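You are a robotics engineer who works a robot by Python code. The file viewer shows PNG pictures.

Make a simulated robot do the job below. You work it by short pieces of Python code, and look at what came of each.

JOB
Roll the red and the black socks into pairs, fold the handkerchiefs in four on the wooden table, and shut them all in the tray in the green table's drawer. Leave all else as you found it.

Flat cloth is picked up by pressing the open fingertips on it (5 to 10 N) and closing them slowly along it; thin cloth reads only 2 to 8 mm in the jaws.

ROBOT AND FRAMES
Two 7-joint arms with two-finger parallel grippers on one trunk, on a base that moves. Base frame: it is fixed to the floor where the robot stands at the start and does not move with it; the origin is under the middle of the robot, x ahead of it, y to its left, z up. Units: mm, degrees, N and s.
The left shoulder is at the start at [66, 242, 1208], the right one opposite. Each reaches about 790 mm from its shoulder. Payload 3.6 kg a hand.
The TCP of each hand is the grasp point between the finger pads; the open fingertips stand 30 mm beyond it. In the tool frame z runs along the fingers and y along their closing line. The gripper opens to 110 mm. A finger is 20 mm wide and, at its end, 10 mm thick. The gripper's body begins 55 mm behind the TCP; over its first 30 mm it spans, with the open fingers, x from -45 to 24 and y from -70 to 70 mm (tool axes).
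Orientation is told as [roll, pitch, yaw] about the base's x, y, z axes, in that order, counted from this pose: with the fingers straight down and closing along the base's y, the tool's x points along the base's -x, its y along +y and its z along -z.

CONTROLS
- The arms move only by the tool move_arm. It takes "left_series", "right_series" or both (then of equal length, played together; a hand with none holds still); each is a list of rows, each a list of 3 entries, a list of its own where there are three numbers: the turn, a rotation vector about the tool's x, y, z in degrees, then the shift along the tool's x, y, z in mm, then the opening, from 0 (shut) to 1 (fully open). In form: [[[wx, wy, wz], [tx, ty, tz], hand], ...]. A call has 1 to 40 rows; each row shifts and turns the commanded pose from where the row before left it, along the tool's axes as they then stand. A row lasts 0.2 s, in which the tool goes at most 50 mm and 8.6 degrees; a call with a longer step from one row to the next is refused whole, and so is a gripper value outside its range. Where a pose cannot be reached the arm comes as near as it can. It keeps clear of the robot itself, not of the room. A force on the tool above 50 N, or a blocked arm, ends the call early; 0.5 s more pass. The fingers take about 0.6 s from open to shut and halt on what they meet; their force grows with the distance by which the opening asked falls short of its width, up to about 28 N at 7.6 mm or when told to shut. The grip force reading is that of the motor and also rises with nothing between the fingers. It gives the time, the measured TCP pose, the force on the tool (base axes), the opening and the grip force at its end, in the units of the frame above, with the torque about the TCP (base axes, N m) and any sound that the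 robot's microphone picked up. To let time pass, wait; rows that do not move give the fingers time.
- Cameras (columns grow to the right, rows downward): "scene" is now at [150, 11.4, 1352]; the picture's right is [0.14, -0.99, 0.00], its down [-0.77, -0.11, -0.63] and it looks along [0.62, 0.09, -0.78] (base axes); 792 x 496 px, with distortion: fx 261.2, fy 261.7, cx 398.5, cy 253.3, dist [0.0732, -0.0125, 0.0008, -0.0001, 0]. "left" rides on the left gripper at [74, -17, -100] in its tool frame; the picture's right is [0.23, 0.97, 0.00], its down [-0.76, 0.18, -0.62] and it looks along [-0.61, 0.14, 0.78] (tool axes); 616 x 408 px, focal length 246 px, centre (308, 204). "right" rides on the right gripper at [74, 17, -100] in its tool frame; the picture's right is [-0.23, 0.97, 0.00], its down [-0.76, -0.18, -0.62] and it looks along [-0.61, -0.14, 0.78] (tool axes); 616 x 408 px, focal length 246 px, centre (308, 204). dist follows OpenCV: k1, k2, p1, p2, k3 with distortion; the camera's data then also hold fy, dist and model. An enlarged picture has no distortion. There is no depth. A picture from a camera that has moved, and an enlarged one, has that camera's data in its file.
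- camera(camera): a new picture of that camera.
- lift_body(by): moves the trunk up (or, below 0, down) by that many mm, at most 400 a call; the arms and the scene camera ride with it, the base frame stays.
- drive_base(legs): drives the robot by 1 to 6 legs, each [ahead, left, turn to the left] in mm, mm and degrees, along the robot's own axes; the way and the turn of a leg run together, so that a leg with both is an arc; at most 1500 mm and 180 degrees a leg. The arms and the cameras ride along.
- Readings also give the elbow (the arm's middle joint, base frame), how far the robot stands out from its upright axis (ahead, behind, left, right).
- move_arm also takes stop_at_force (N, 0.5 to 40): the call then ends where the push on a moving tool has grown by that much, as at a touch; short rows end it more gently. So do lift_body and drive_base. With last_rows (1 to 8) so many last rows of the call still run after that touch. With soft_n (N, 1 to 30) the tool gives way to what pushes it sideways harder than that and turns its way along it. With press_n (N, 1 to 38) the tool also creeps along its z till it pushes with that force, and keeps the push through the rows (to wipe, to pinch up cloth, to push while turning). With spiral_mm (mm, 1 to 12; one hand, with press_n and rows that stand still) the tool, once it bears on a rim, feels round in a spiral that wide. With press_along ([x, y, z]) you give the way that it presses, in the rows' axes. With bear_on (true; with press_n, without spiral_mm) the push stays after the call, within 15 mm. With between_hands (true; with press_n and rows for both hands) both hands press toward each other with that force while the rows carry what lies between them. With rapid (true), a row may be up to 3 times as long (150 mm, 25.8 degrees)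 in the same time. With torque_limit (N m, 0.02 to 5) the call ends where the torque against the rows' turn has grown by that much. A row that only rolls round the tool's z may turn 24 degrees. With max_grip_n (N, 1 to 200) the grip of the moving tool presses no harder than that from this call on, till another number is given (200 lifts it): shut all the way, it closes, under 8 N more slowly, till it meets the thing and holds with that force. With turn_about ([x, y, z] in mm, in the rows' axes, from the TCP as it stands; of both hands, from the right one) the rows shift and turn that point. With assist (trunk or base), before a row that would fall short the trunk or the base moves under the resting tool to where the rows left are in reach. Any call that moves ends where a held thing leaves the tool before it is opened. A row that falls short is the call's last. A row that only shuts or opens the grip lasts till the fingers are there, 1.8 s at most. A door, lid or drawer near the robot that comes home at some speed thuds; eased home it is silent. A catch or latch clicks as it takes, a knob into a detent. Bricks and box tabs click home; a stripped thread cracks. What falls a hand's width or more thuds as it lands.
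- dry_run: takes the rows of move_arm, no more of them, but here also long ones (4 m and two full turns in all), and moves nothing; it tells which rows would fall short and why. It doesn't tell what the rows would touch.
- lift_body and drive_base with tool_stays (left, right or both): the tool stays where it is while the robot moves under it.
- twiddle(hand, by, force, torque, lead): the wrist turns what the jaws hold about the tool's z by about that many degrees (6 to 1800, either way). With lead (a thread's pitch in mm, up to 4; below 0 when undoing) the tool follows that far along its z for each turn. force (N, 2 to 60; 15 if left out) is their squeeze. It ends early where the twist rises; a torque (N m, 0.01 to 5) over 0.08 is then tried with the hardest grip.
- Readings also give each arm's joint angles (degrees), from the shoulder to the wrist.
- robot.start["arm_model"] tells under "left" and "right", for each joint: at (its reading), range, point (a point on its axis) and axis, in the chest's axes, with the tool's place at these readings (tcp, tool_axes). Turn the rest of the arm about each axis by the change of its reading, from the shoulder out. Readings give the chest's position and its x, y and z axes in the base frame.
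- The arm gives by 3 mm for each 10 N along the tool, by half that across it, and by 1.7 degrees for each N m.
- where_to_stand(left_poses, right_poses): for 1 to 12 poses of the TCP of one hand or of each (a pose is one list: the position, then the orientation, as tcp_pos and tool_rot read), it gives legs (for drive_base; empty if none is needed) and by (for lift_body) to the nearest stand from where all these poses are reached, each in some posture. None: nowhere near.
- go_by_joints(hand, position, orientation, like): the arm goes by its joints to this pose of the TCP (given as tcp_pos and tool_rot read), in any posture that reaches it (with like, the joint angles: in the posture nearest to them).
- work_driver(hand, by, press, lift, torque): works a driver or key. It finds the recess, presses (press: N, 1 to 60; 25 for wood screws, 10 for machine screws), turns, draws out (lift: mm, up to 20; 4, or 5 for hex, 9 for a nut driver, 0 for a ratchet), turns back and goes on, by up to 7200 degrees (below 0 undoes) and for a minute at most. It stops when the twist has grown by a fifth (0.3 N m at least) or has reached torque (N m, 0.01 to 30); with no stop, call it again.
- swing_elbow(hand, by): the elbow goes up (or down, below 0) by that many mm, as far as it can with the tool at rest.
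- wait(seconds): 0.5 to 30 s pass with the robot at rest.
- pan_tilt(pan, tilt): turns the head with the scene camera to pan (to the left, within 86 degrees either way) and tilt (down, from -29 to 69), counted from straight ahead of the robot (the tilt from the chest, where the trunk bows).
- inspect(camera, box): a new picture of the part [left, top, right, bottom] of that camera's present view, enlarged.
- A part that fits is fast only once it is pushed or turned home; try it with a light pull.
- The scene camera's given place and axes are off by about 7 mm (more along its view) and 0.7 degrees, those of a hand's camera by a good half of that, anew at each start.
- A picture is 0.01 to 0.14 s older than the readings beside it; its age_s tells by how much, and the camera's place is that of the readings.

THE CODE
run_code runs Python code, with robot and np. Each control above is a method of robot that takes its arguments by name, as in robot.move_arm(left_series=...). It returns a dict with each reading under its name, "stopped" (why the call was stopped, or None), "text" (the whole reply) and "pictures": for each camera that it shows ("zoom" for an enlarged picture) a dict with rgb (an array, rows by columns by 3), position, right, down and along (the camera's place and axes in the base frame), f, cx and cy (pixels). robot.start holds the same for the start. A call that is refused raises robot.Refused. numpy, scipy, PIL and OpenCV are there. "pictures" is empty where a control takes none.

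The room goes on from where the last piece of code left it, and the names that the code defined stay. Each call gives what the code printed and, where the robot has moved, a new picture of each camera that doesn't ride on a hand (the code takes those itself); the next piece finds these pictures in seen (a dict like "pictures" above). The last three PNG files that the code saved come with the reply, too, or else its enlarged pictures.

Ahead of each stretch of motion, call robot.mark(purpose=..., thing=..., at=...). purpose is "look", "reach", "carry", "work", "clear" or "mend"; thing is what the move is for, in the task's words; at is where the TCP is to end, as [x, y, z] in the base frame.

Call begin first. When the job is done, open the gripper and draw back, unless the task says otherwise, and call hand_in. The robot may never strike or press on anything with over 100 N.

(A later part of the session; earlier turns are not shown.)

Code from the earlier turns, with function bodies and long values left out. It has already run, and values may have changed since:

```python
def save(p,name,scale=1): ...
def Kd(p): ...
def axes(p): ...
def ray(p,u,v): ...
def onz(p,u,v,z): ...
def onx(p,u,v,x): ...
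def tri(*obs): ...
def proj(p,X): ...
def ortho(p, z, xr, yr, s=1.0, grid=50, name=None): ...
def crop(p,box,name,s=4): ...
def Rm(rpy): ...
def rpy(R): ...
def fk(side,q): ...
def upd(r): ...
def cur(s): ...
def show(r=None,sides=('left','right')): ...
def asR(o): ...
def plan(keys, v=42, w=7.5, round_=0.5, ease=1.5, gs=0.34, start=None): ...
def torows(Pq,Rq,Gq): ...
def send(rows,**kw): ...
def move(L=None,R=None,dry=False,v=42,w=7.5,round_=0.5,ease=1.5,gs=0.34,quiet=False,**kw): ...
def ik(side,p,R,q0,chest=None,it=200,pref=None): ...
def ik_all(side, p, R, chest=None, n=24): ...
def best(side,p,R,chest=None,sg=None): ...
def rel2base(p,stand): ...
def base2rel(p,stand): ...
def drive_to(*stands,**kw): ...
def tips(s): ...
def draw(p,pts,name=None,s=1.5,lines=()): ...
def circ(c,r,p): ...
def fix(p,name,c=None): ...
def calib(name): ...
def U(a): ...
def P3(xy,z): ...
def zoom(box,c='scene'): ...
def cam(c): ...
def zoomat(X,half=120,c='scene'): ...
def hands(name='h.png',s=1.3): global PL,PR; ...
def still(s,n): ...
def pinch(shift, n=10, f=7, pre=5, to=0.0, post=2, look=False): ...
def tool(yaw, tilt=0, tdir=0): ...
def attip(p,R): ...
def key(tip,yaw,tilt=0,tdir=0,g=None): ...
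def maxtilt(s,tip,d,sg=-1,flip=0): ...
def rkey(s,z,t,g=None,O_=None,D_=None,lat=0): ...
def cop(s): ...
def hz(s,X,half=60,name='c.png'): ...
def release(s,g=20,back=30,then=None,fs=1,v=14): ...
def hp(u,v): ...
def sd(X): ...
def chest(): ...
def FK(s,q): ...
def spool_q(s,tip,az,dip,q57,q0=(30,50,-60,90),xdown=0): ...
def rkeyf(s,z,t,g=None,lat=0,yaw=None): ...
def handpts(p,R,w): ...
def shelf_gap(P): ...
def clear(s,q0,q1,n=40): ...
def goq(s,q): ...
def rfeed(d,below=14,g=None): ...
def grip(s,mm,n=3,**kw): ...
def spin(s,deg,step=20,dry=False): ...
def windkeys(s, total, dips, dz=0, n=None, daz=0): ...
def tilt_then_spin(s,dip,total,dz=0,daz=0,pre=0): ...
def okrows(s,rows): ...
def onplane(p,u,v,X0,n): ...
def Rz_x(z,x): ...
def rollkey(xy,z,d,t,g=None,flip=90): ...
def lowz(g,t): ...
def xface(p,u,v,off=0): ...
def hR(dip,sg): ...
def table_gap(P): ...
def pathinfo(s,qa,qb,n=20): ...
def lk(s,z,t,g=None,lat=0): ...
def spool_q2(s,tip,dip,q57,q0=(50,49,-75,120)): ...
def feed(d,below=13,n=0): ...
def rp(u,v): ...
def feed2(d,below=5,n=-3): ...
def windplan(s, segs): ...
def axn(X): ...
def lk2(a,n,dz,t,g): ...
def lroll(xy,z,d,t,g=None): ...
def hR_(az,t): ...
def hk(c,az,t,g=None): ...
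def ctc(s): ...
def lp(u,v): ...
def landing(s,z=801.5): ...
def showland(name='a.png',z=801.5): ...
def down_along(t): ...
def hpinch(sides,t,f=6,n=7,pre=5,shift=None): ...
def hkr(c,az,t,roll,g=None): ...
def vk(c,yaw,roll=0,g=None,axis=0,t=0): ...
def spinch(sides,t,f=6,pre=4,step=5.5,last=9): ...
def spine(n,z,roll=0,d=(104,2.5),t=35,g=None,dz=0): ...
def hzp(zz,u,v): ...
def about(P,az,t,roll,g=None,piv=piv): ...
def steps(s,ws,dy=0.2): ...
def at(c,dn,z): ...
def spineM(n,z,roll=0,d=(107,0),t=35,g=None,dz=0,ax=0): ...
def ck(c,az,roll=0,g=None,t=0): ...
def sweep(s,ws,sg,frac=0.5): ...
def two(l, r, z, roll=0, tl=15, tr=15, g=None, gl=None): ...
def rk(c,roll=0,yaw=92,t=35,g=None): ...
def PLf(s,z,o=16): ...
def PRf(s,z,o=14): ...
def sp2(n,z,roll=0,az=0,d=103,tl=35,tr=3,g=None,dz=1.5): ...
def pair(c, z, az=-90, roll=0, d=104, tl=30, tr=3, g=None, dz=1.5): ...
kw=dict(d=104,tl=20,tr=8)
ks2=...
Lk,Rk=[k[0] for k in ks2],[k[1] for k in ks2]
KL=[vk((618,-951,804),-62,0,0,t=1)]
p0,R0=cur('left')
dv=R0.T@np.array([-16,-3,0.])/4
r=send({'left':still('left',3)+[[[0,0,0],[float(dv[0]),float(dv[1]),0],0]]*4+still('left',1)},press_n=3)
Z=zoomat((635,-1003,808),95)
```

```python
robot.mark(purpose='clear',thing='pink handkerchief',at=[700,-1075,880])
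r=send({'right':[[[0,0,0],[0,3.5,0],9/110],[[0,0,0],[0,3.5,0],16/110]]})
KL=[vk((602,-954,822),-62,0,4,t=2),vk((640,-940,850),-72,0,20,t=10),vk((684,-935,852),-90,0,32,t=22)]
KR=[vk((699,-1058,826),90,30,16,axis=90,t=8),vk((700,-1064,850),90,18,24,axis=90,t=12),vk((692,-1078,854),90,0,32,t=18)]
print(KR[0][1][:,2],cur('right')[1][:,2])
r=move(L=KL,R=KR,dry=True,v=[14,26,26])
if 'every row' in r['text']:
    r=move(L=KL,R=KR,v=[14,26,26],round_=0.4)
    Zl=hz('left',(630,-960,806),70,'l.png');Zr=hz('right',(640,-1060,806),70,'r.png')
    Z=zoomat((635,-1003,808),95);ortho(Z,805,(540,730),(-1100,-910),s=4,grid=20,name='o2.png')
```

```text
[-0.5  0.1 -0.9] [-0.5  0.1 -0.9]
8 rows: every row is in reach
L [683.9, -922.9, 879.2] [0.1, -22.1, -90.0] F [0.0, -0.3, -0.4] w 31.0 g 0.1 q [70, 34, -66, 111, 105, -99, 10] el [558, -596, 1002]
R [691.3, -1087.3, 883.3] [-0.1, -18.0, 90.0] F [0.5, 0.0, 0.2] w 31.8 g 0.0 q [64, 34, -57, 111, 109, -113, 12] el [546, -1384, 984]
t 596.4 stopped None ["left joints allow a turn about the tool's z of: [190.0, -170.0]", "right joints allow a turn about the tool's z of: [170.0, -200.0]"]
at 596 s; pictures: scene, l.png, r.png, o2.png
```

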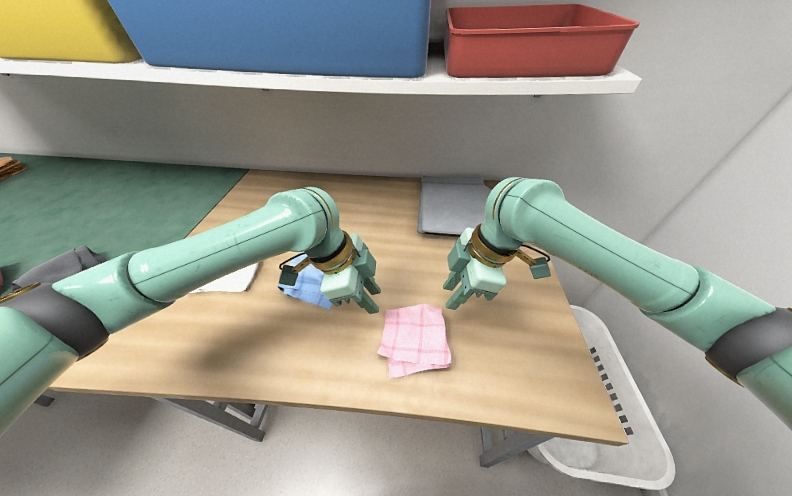

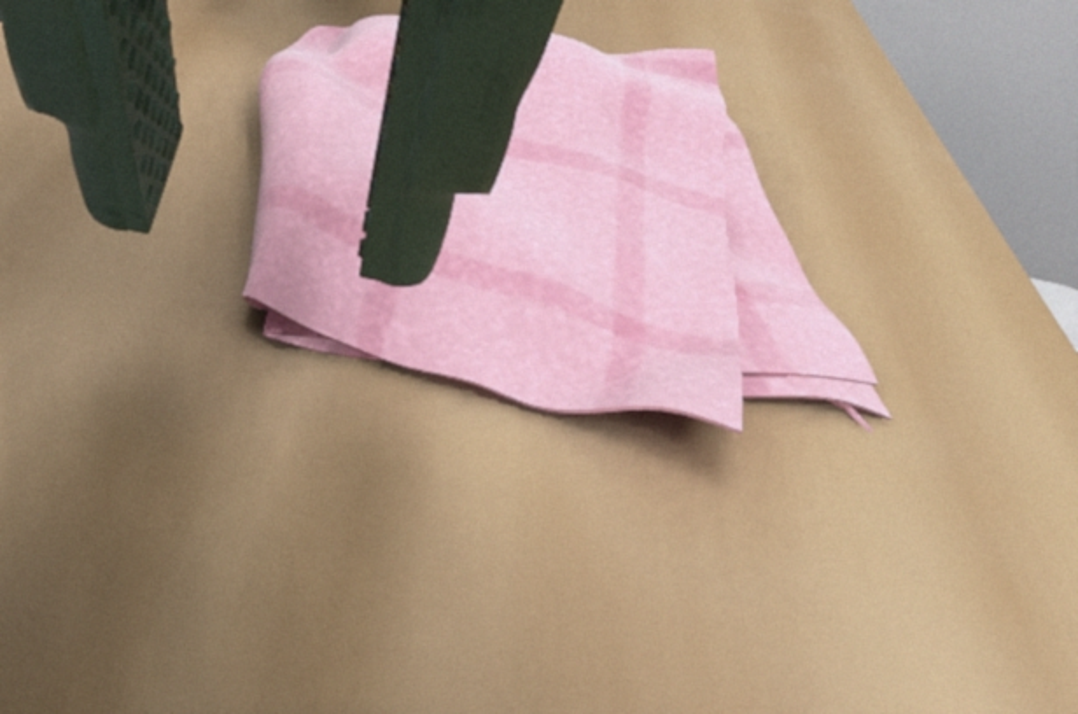

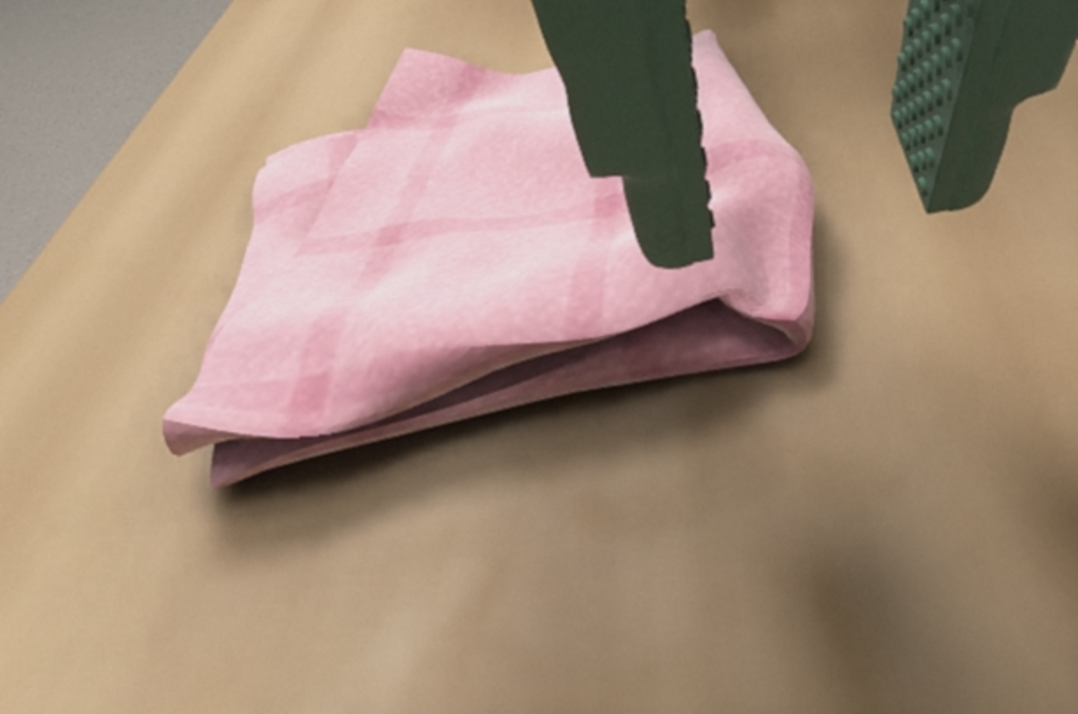

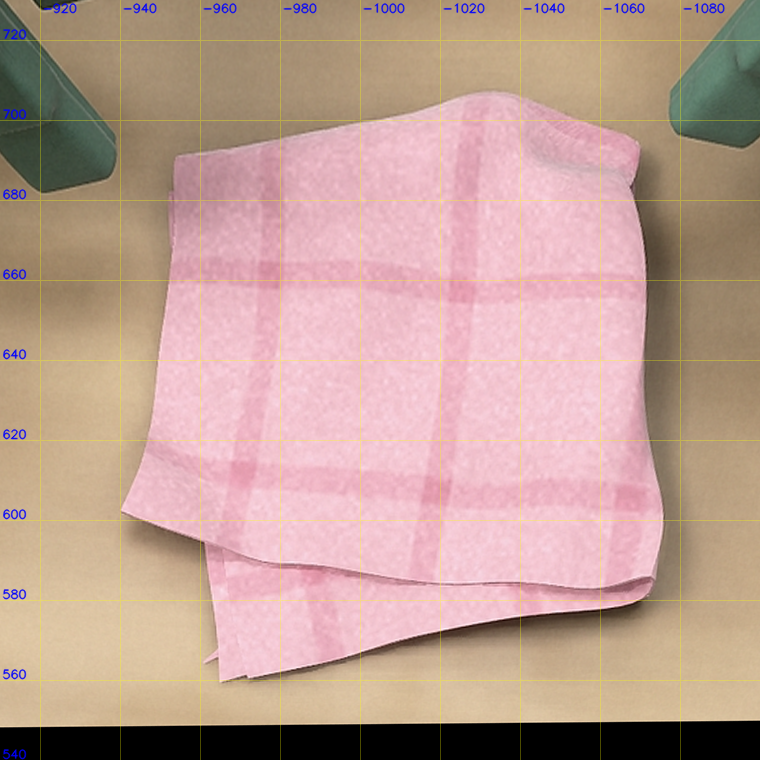

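```python
def opx(x,y,z): return proj(Z,np.array([x,y,z],float))
for nm,a,b in[('outer L',hzp(Zl,246,295),(691,-953.5,805)),('inner L',hzp(Zl,265,333),(682,-952.5,805)),('L1 corner',hzp(Zl,742,430),(602,-940.5,805)),('L3',hzp(Zl,890,417),(559.5,-965,805)),('corner R',hzp(Zr,795,320),(693,-1069.5,805))]:
    uv=opx(*b);print(nm,tri(a,(Z,uv[0],uv[1])))
print(onz(*hzp(Zr,805,350),805),onz(*hzp(Zl,265,333),804))
```

```text
outer L (array([ 687.5, -954. ,  811.4]), [0.2, 0.2])
inner L (array([ 682.8, -952.5,  804. ]), [0.2, 0.2])
L1 corner (array([ 598.4, -941.9,  815.4]), [0.7, 0.7])
L3 (array([ 561.2, -965.7,  802.6]), [1.2, 1.2])
corner R (array([  690.1, -1068.5,   810.2]), [0.2, 0.2])
[  691.2 -1071.7   805. ] [ 683.  -952.6  804. ]
at 596 s; pictures: none, as the robot has not moved
```

```python
KL=[hkr((684,-959,826),-87,15,0,37),hkr((684,-960.5,805),-87,14,0,37)]
KR=[hkr((690,-1064,828),90,15,0,37),hkr((690,-1062,805),90,14,0,37)]
r=move(L=KL,R=KR,dry=True,v=[18,10])
if 'every row' in r['text']:
    robot.mark(purpose='reach',thing='pink handkerchief',at=KL[-1][0].tolist())
    r=move(L=KL,R=KR,v=[18,10])
    Zl=hz('left',(684,-960,806),35,'l0.png');Zr=hz('right',(690,-1062,806),35,'r0.png')
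```

```text
7 rows: every row is in reach
L [684.5, -963.3, 836.2] [-0.3, -14.0, -86.6] F [-0.6, 0.0, 0.9] w 37.0 g 0.1 q [71, 23, -75, 103, 99, -102, 19] el [579, -649, 993]
R [690.3, -1059.4, 835.9] [0.5, -13.9, 89.9] F [0.4, 0.1, -0.1] w 36.0 g 0.1 q [61, 27, -61, 106, 101, -113, 13] el [549, -1350, 961]
t 598.4 stopped None ["left joints allow a turn about the tool's z of: [190.0, -150.0]", "right joints allow a turn about the tool's z of: [160.0, -190.0]"]
at 599 s; pictures: scene, l0.png, r0.png
```

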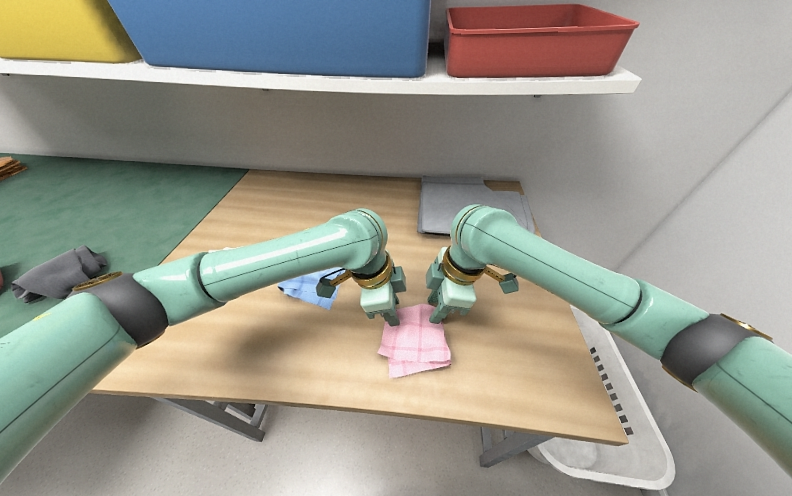

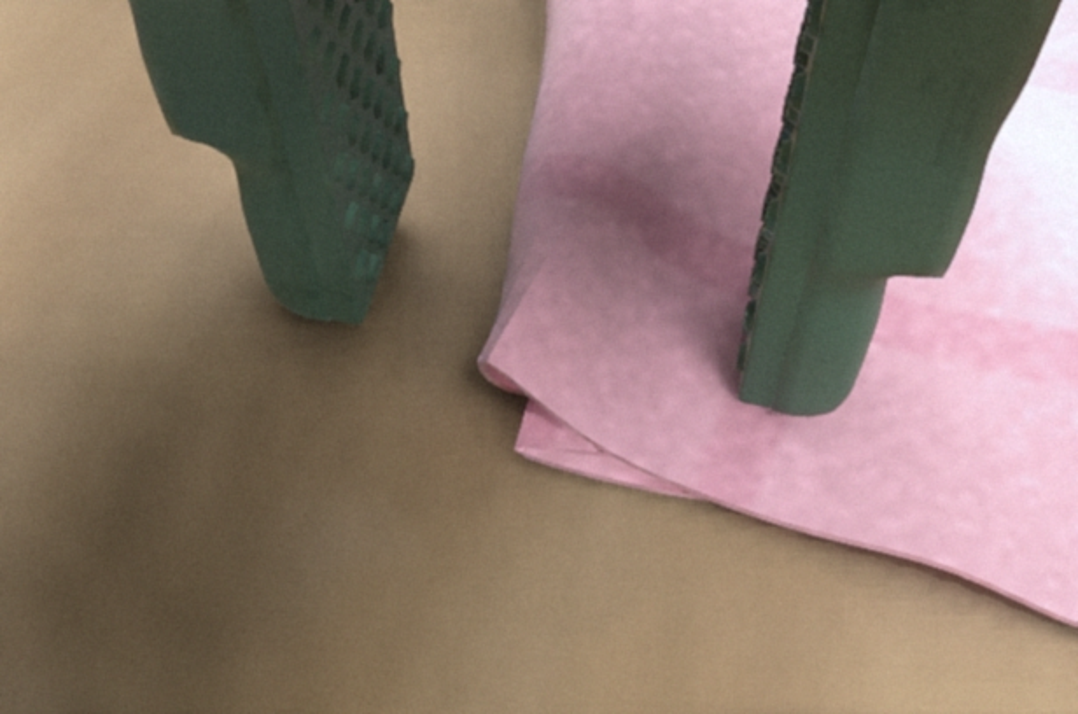

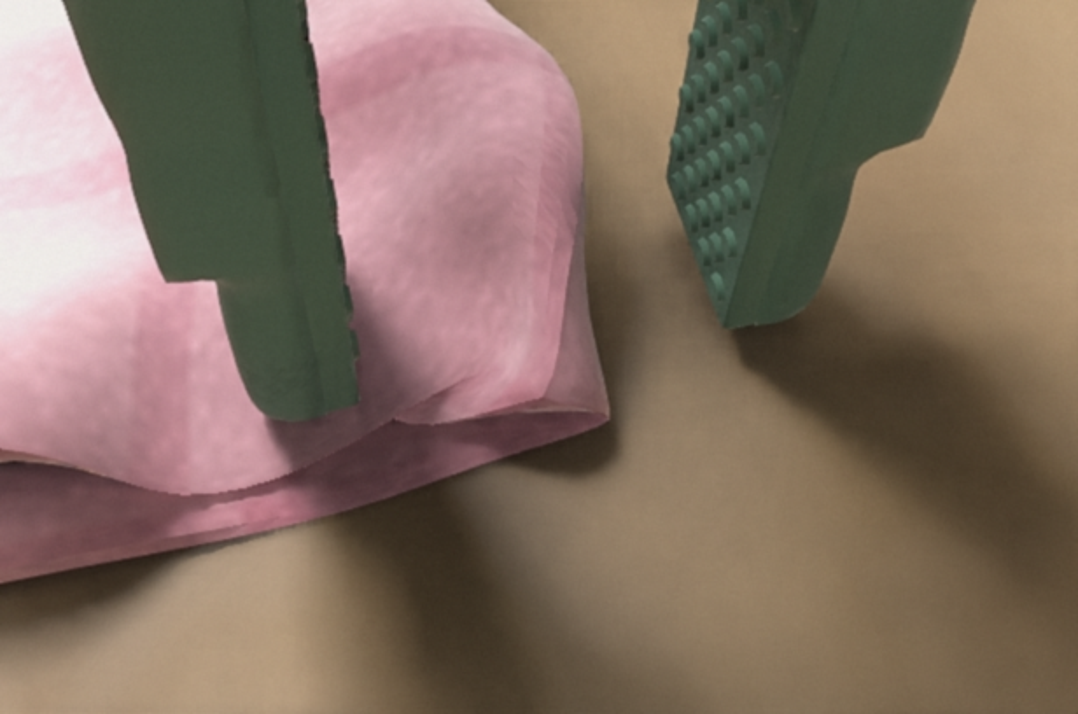

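```python
ws=[32,27,22,17,12,8,0,0,0]
r=send({'left':still('left',2)+sweep('left',ws,-1),'right':still('right',2)+sweep('right',ws,1)},press_n=5,press_along=down_along(14));show(r)
print(ctc('left'),ctc('right'))
Zl=hz('left',(670,-960,806),35,'l.png');Zr=hz('right',(675,-1062,806),35,'r.png')
```

```text
L [668.2, -964.2, 835.5] [0.2, -14.0, -86.6] F [1.3, -0.1, 5.1] w 2.0 g 10.8 q [70, 24, -76, 107, 97, -102, 22] el [576, -645, 991]
R [673.8, -1059.1, 834.6] [0.0, -14.3, 89.9] F [1.3, 0.3, 5.7] w 4.0 g 28.3 q [60, 29, -62, 110, 100, -113, 15] el [543, -1357, 958]
t 601.1 stopped None ["left joints allow a turn about the tool's z of: [190.0, -150.0]", "right joints allow a turn about the tool's z of: [160.0, -190.0]"]
[ 668.2 -961.8  804. ] [  673.8 -1061.4   803.1]
at 601 s; pictures: scene, l.png, r.png
```

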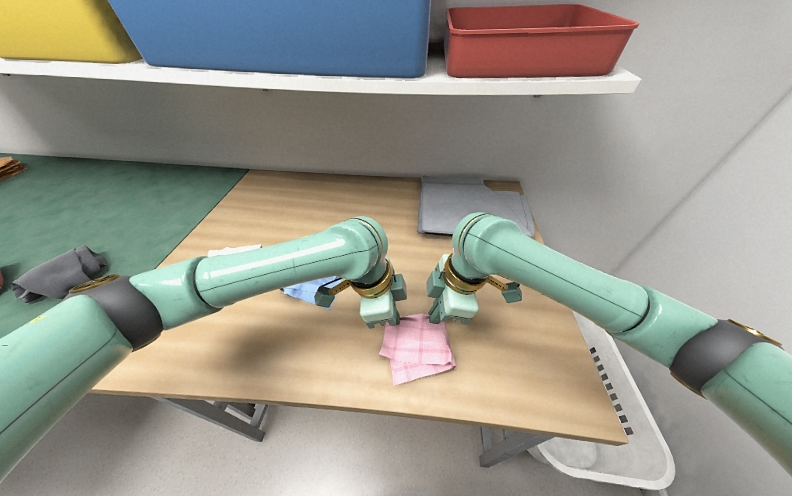

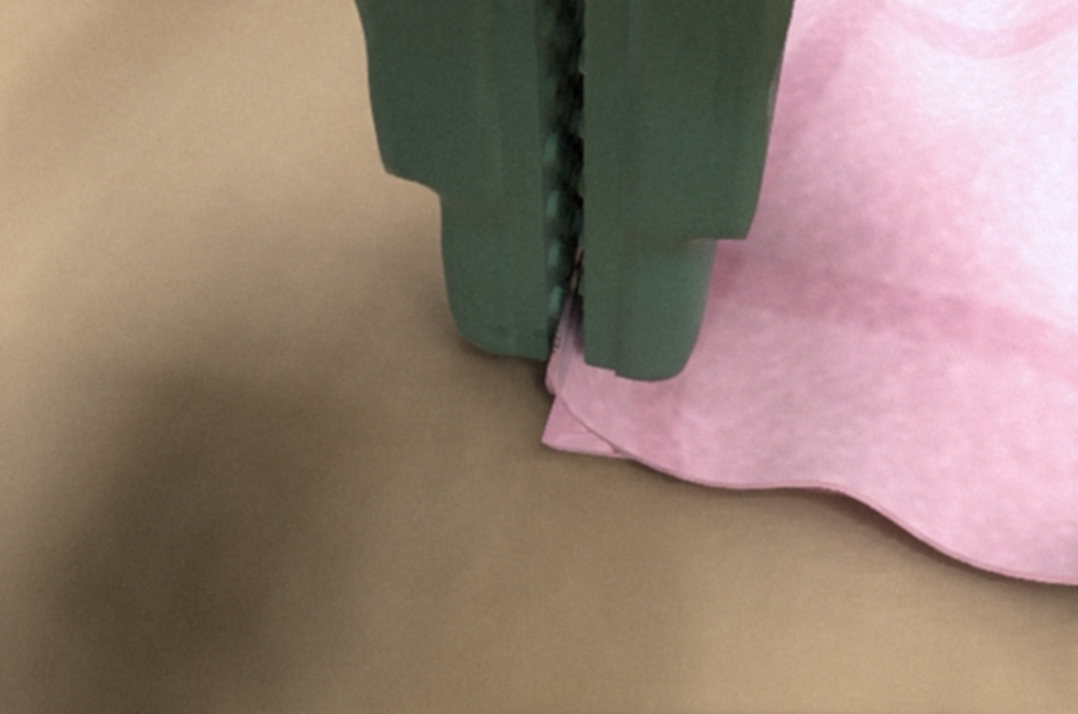

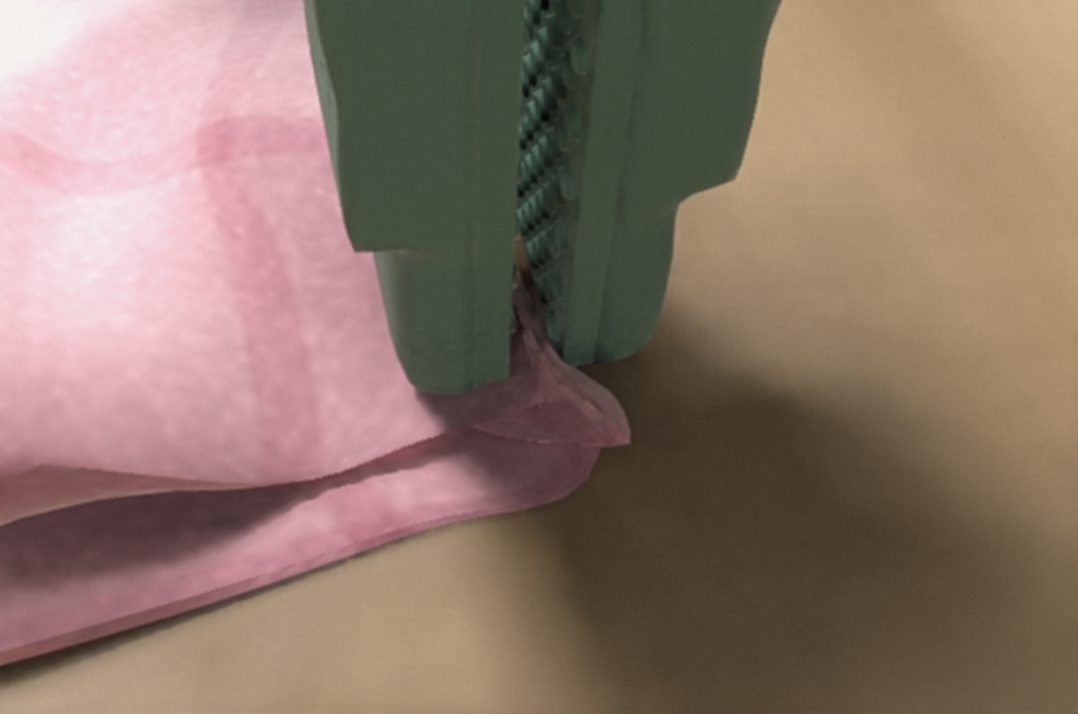

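```python
Z=zoomat((620,-1010,808),95);ortho(Z,804,(520,710),(-1110,-920),s=4,grid=20,name='o2.png')
Zl=hz('left',(600,-958,806),60,'l.png');Zr=hz('right',(620,-1070,806),60,'r.png')
```

```text
at 601 s; pictures: o2.png, l.png, r.png
```

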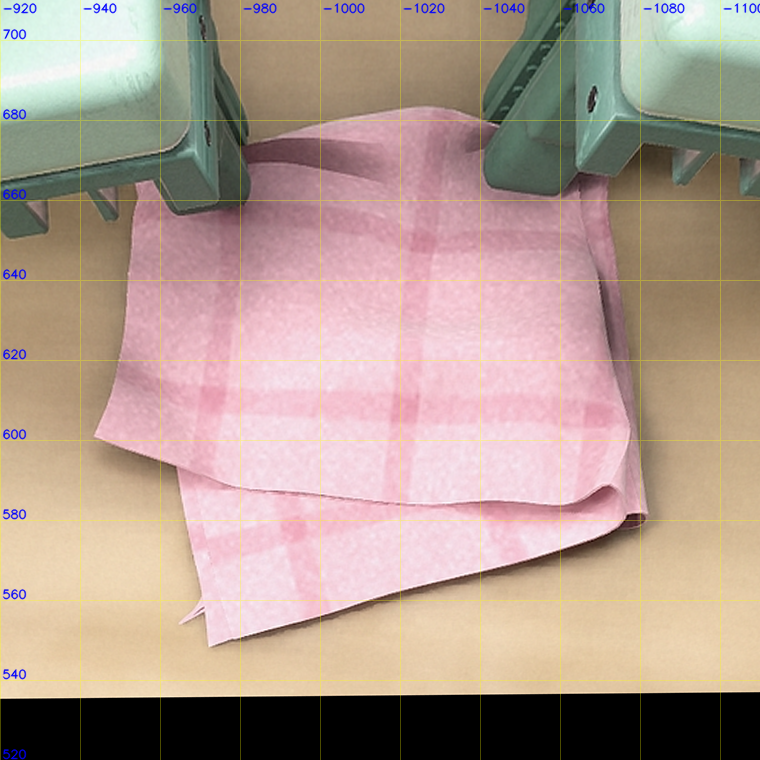

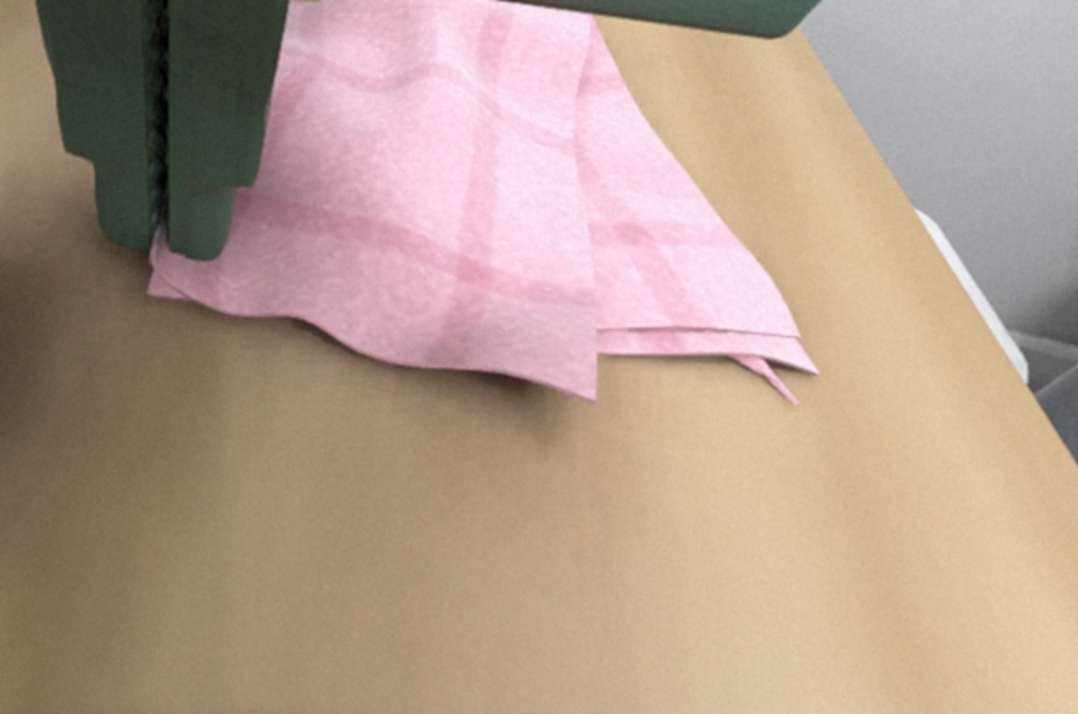

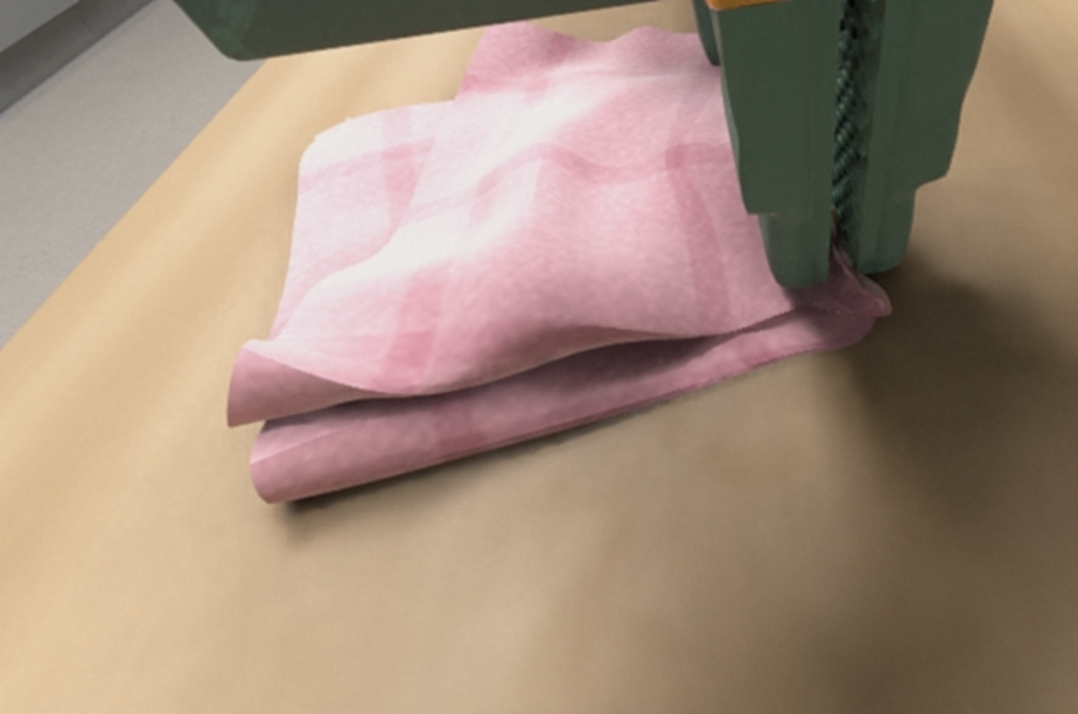

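```python
robot.mark(purpose='mend',thing='pink handkerchief',at=[603,-1055,835])
r=send({s:[[[0,0,0],[0,0,-2],12/110],[[0,0,0],[0,0,-3],16/110]] for s in('left','right')})
KL=[hkr((668,-961,838),-87,15,0,16),hkr((600,-968,852),-84,19,0,4),hkr((566,-978,830),-80,20,0,0),hkr((565,-979,805),-80,20,0,0)]
KR=[hkr((674,-1062,840),90,15,0,16),hkr((630,-1060,850),90,19,0,4),hkr((603,-1056,832),90,20,0,0),hkr((602,-1056,806),90,20,0,0)]
r=move(L=KL,R=KR,dry=True,v=[20,30,22,12])
if 'every row' in r['text']:
    r=move(L=KL,R=KR,v=[20,30,22,12],round_=0.4)
    Zl=hz('left',(610,-965,806),70,'l.png');Zr=hz('right',(620,-1065,806),60,'r.png')
    Z=zoomat((620,-1010,808),95);ortho(Z,804,(520,710),(-1110,-920),s=4,grid=20,name='o2.png')
```

```text
10 rows: every row is in reach
L [564.0, -978.6, 836.2] [0.0, -19.6, -80.1] F [-0.3, -0.1, -0.1] w 0.0 g 21.1 q [65, 27, -81, 129, 85, -100, 46] el [555, -630, 968]
R [602.0, -1056.8, 838.7] [-0.2, -19.9, 89.7] F [-0.4, -0.4, 4.2] w 2.2 g 4.9 q [53, 35, -62, 126, 95, -108, 21] el [510, -1386, 943]
t 604.5 stopped None ["left joints allow a turn about the tool's z of: [220.0, -120.0]", "right joints allow a turn about the tool's z of: [150.0, -190.0]"]
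at 604 s; pictures: scene, l.png, r.png, o2.png
```

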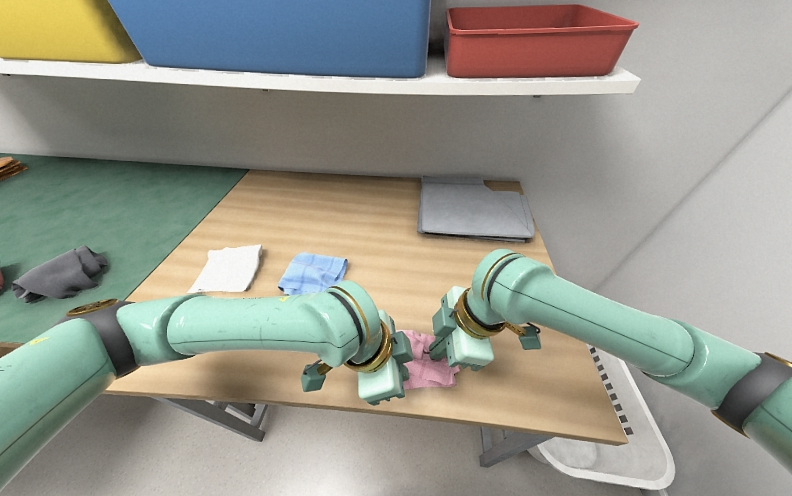

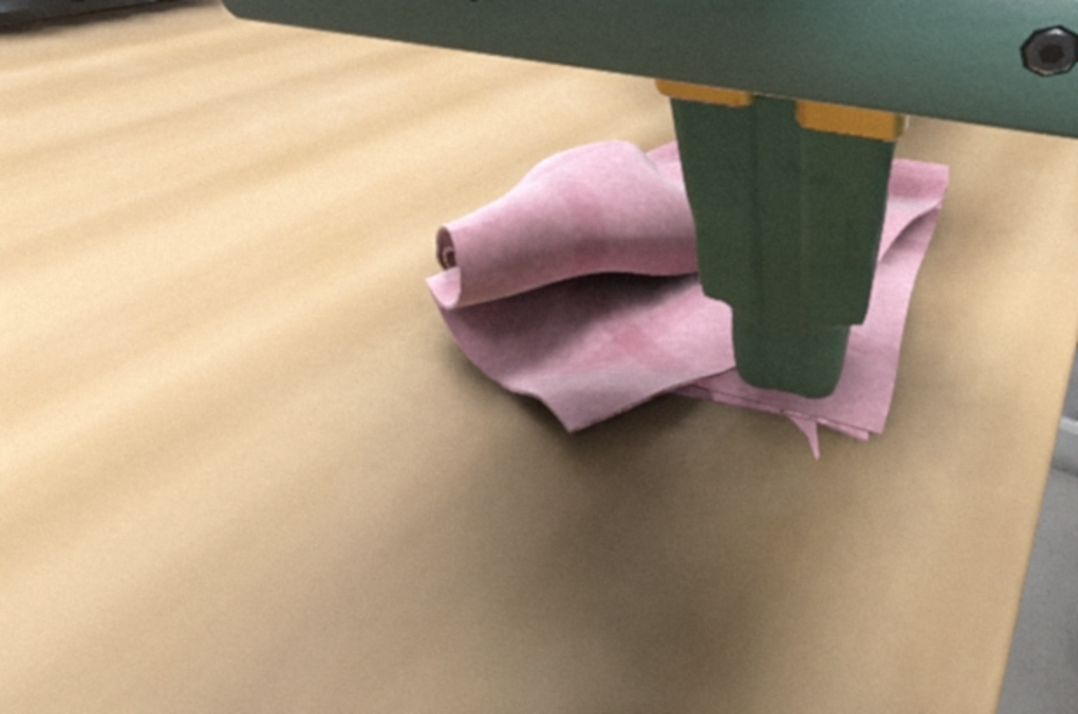

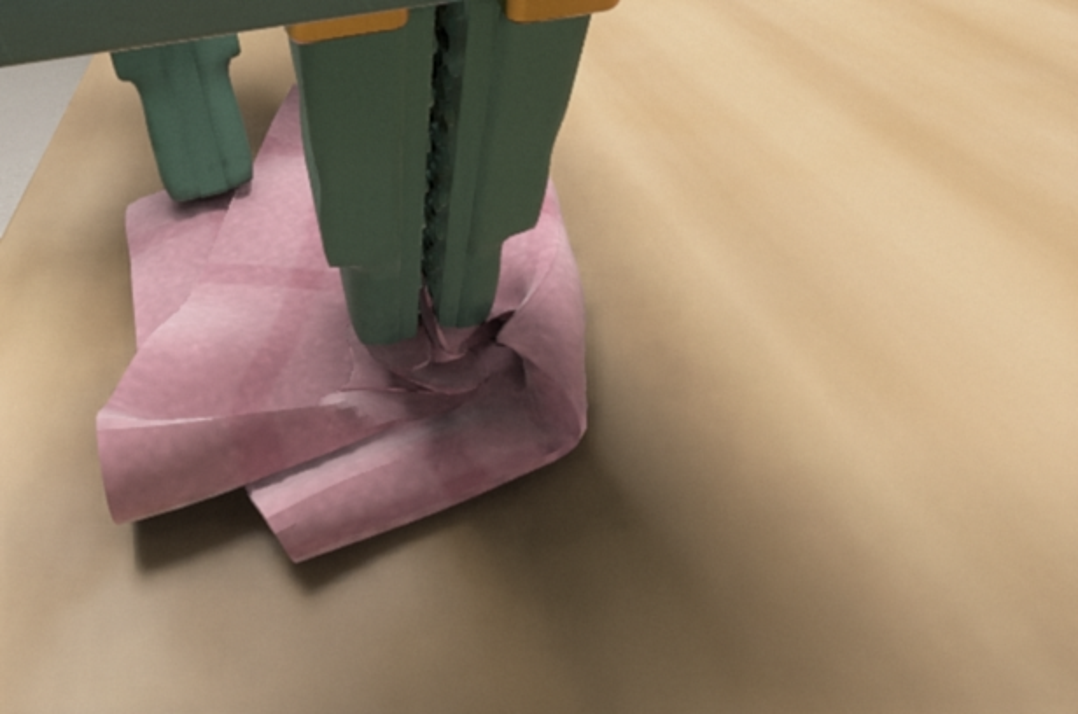

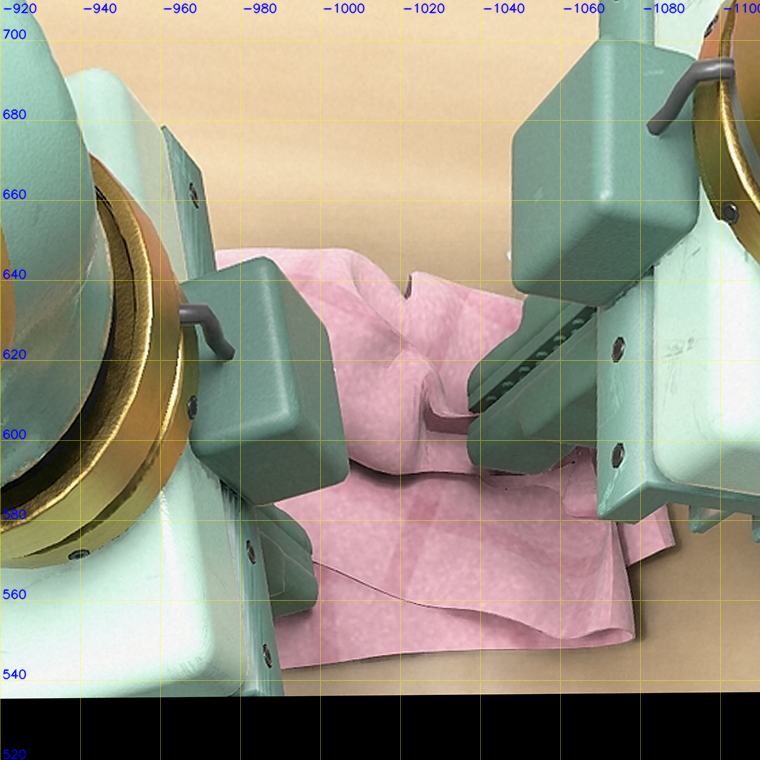

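```python
KR=[hkr((606,-1057,826),90,20,0),hkr((645,-1062,846),90,18,8),hkr((684,-1065,822),90,15,16),hkr((690,-1066,814),90,14,20)]
print(KR[-1][1][:,2])
KL=[hkr((565,-979,812),-80,20,0,0),hkr((566,-976,830),-80,20,0,0),hkr((575,-965,846),-80,20,0,0),hkr((590,-950,850),-82,20,0,0)]
r=move(L=KL,R=KR,dry=True,v=16)
if 'every row' in r['text']:
    robot.mark(purpose='mend',thing='pink handkerchief',at=KR[-1][0].tolist())
    r=move(L=KL,R=KR,v=16,round_=0.4)
    Zl=hz('left',(630,-975,806),80,'l.png');Zr=hz('right',(640,-1065,806),70,'r.png')
    Z=zoomat((620,-1010,808),95);ortho(Z,804,(520,710),(-1110,-920),s=4,grid=20,name='o2.png')
```

```text
[-0.3  0.2 -0.9]
11 rows: every row is in reach
L [590.3, -948.8, 881.3] [-0.3, -20.2, -81.8] F [-0.4, 0.0, -0.6] w 0.0 g 21.0 q [72, 33, -76, 130, 97, -100, 40] el [562, -600, 1004]
R [701.2, -1062.1, 842.2] [20.6, -13.0, 85.2] F [0.5, -0.1, 0.4] w 2.0 g 4.7 q [70, 23, -65, 87, 126, -120, 12] el [578, -1328, 990]
t 607.1 stopped None ["left joints allow a turn about the tool's z of: [210.0, -130.0]", "right joints allow a turn about the tool's z of: [200.0, -210.0]"]
at 607 s; pictures: scene, l.png, r.png, o2.png
```

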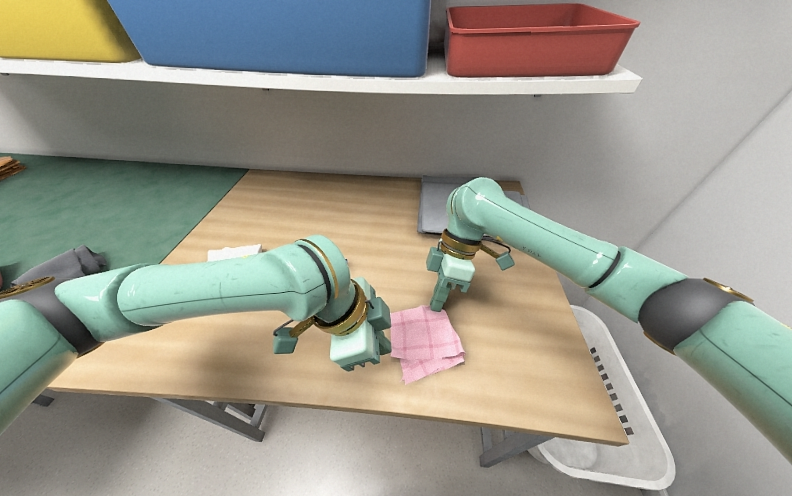

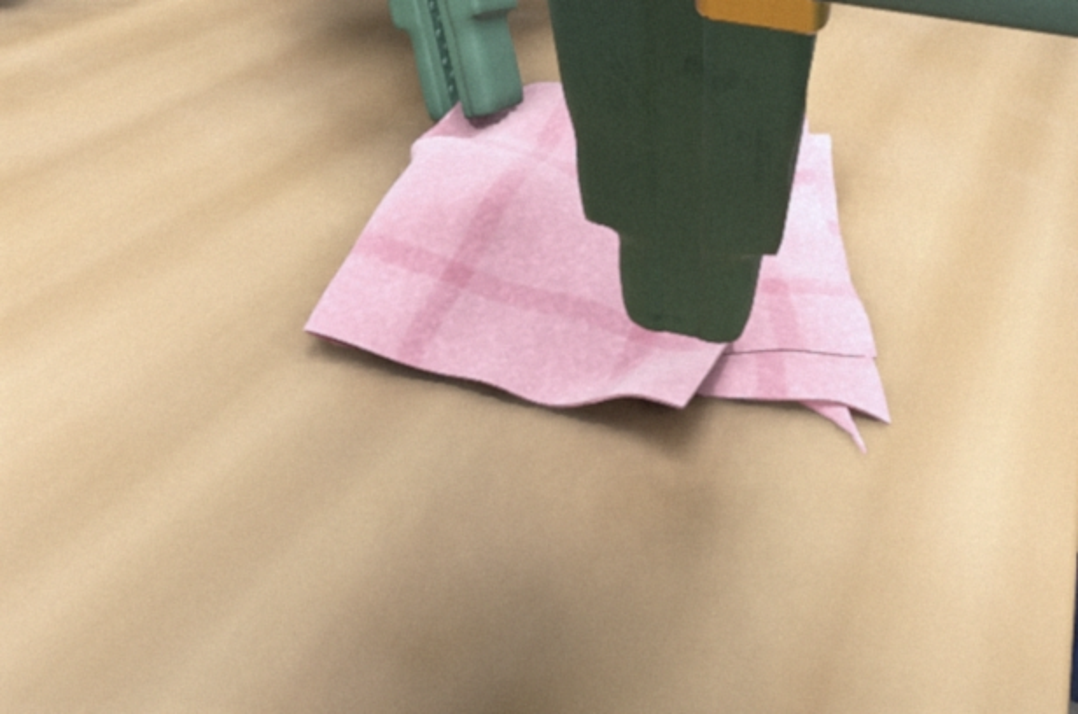

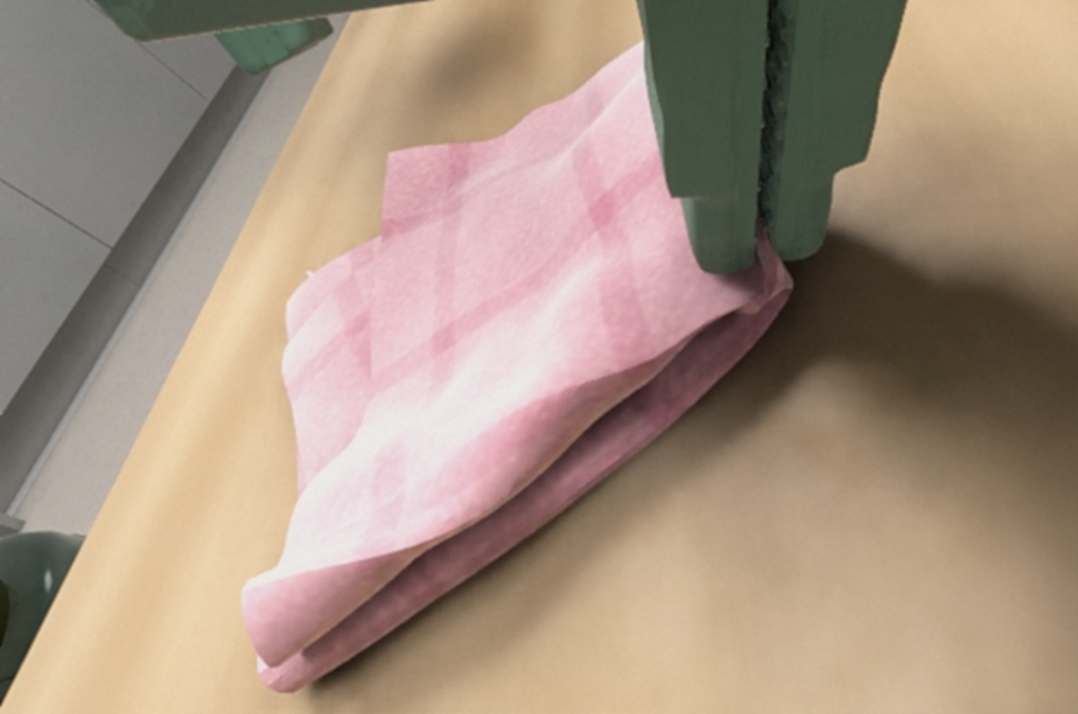

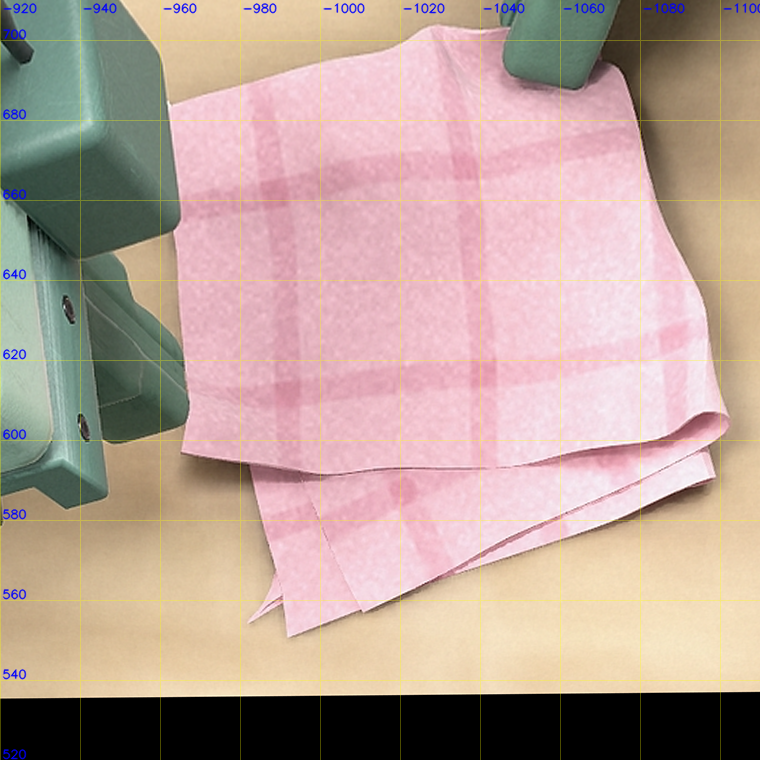

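```python
robot.mark(purpose='mend',thing='pink handkerchief',at=[632,-1078,835])
r=send({'right':[[[0,0,0],[0,4,0],10/110],[[0,0,0],[0,4,0],18/110],[[0,0,0],[0,0,0],30/110],[[0,0,0],[0,0,0],36/110]]})
KR=[hkr((692,-1068,842),90,16,14,40),hkr((660,-1075,852),94,24,4,40),hkr((634,-1078,836),98,28,0,40)]
KL=[hkr((584,-975,848),-78,24,0,0),hkr((576,-1005,838),-74,27,0,0),hkr((573,-1013,824),-72,28,0,0)]
r=move(L=KL,R=KR,dry=True,v=[16,26,20])
if 'every row' in r['text']:
    r=move(L=KL,R=KR,v=[16,26,20],round_=0.4)
    Zl=hz('left',(600,-1000,806),70,'l.png');Zr=hz('right',(640,-1075,806),70,'r.png')
    Z=zoomat((620,-1030,808),95);ortho(Z,804,(520,710),(-1120,-930),s=4,grid=20,name='o2.png')
```

```text
7 rows: every row is in reach
L [571.5, -1007.9, 855.7] [0.2, -28.1, -72.1] F [-0.5, -0.2, -0.1] w 0.0 g 21.1 q [62, 25, -78, 130, 76, -98, 54] el [551, -642, 955]
R [635.1, -1083.2, 867.1] [0.1, -28.1, 98.2] F [0.4, 0.1, 0.2] w 39.0 g 0.0 q [51, 38, -50, 120, 107, -105, 0] el [500, -1406, 950]
t 609.9 stopped None ["left joints allow a turn about the tool's z of: [310.0, -120.0]", "right joints allow a turn about the tool's z of: [180.0, -180.0]"]
at 610 s; pictures: scene, l.png, r.png, o2.png
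```

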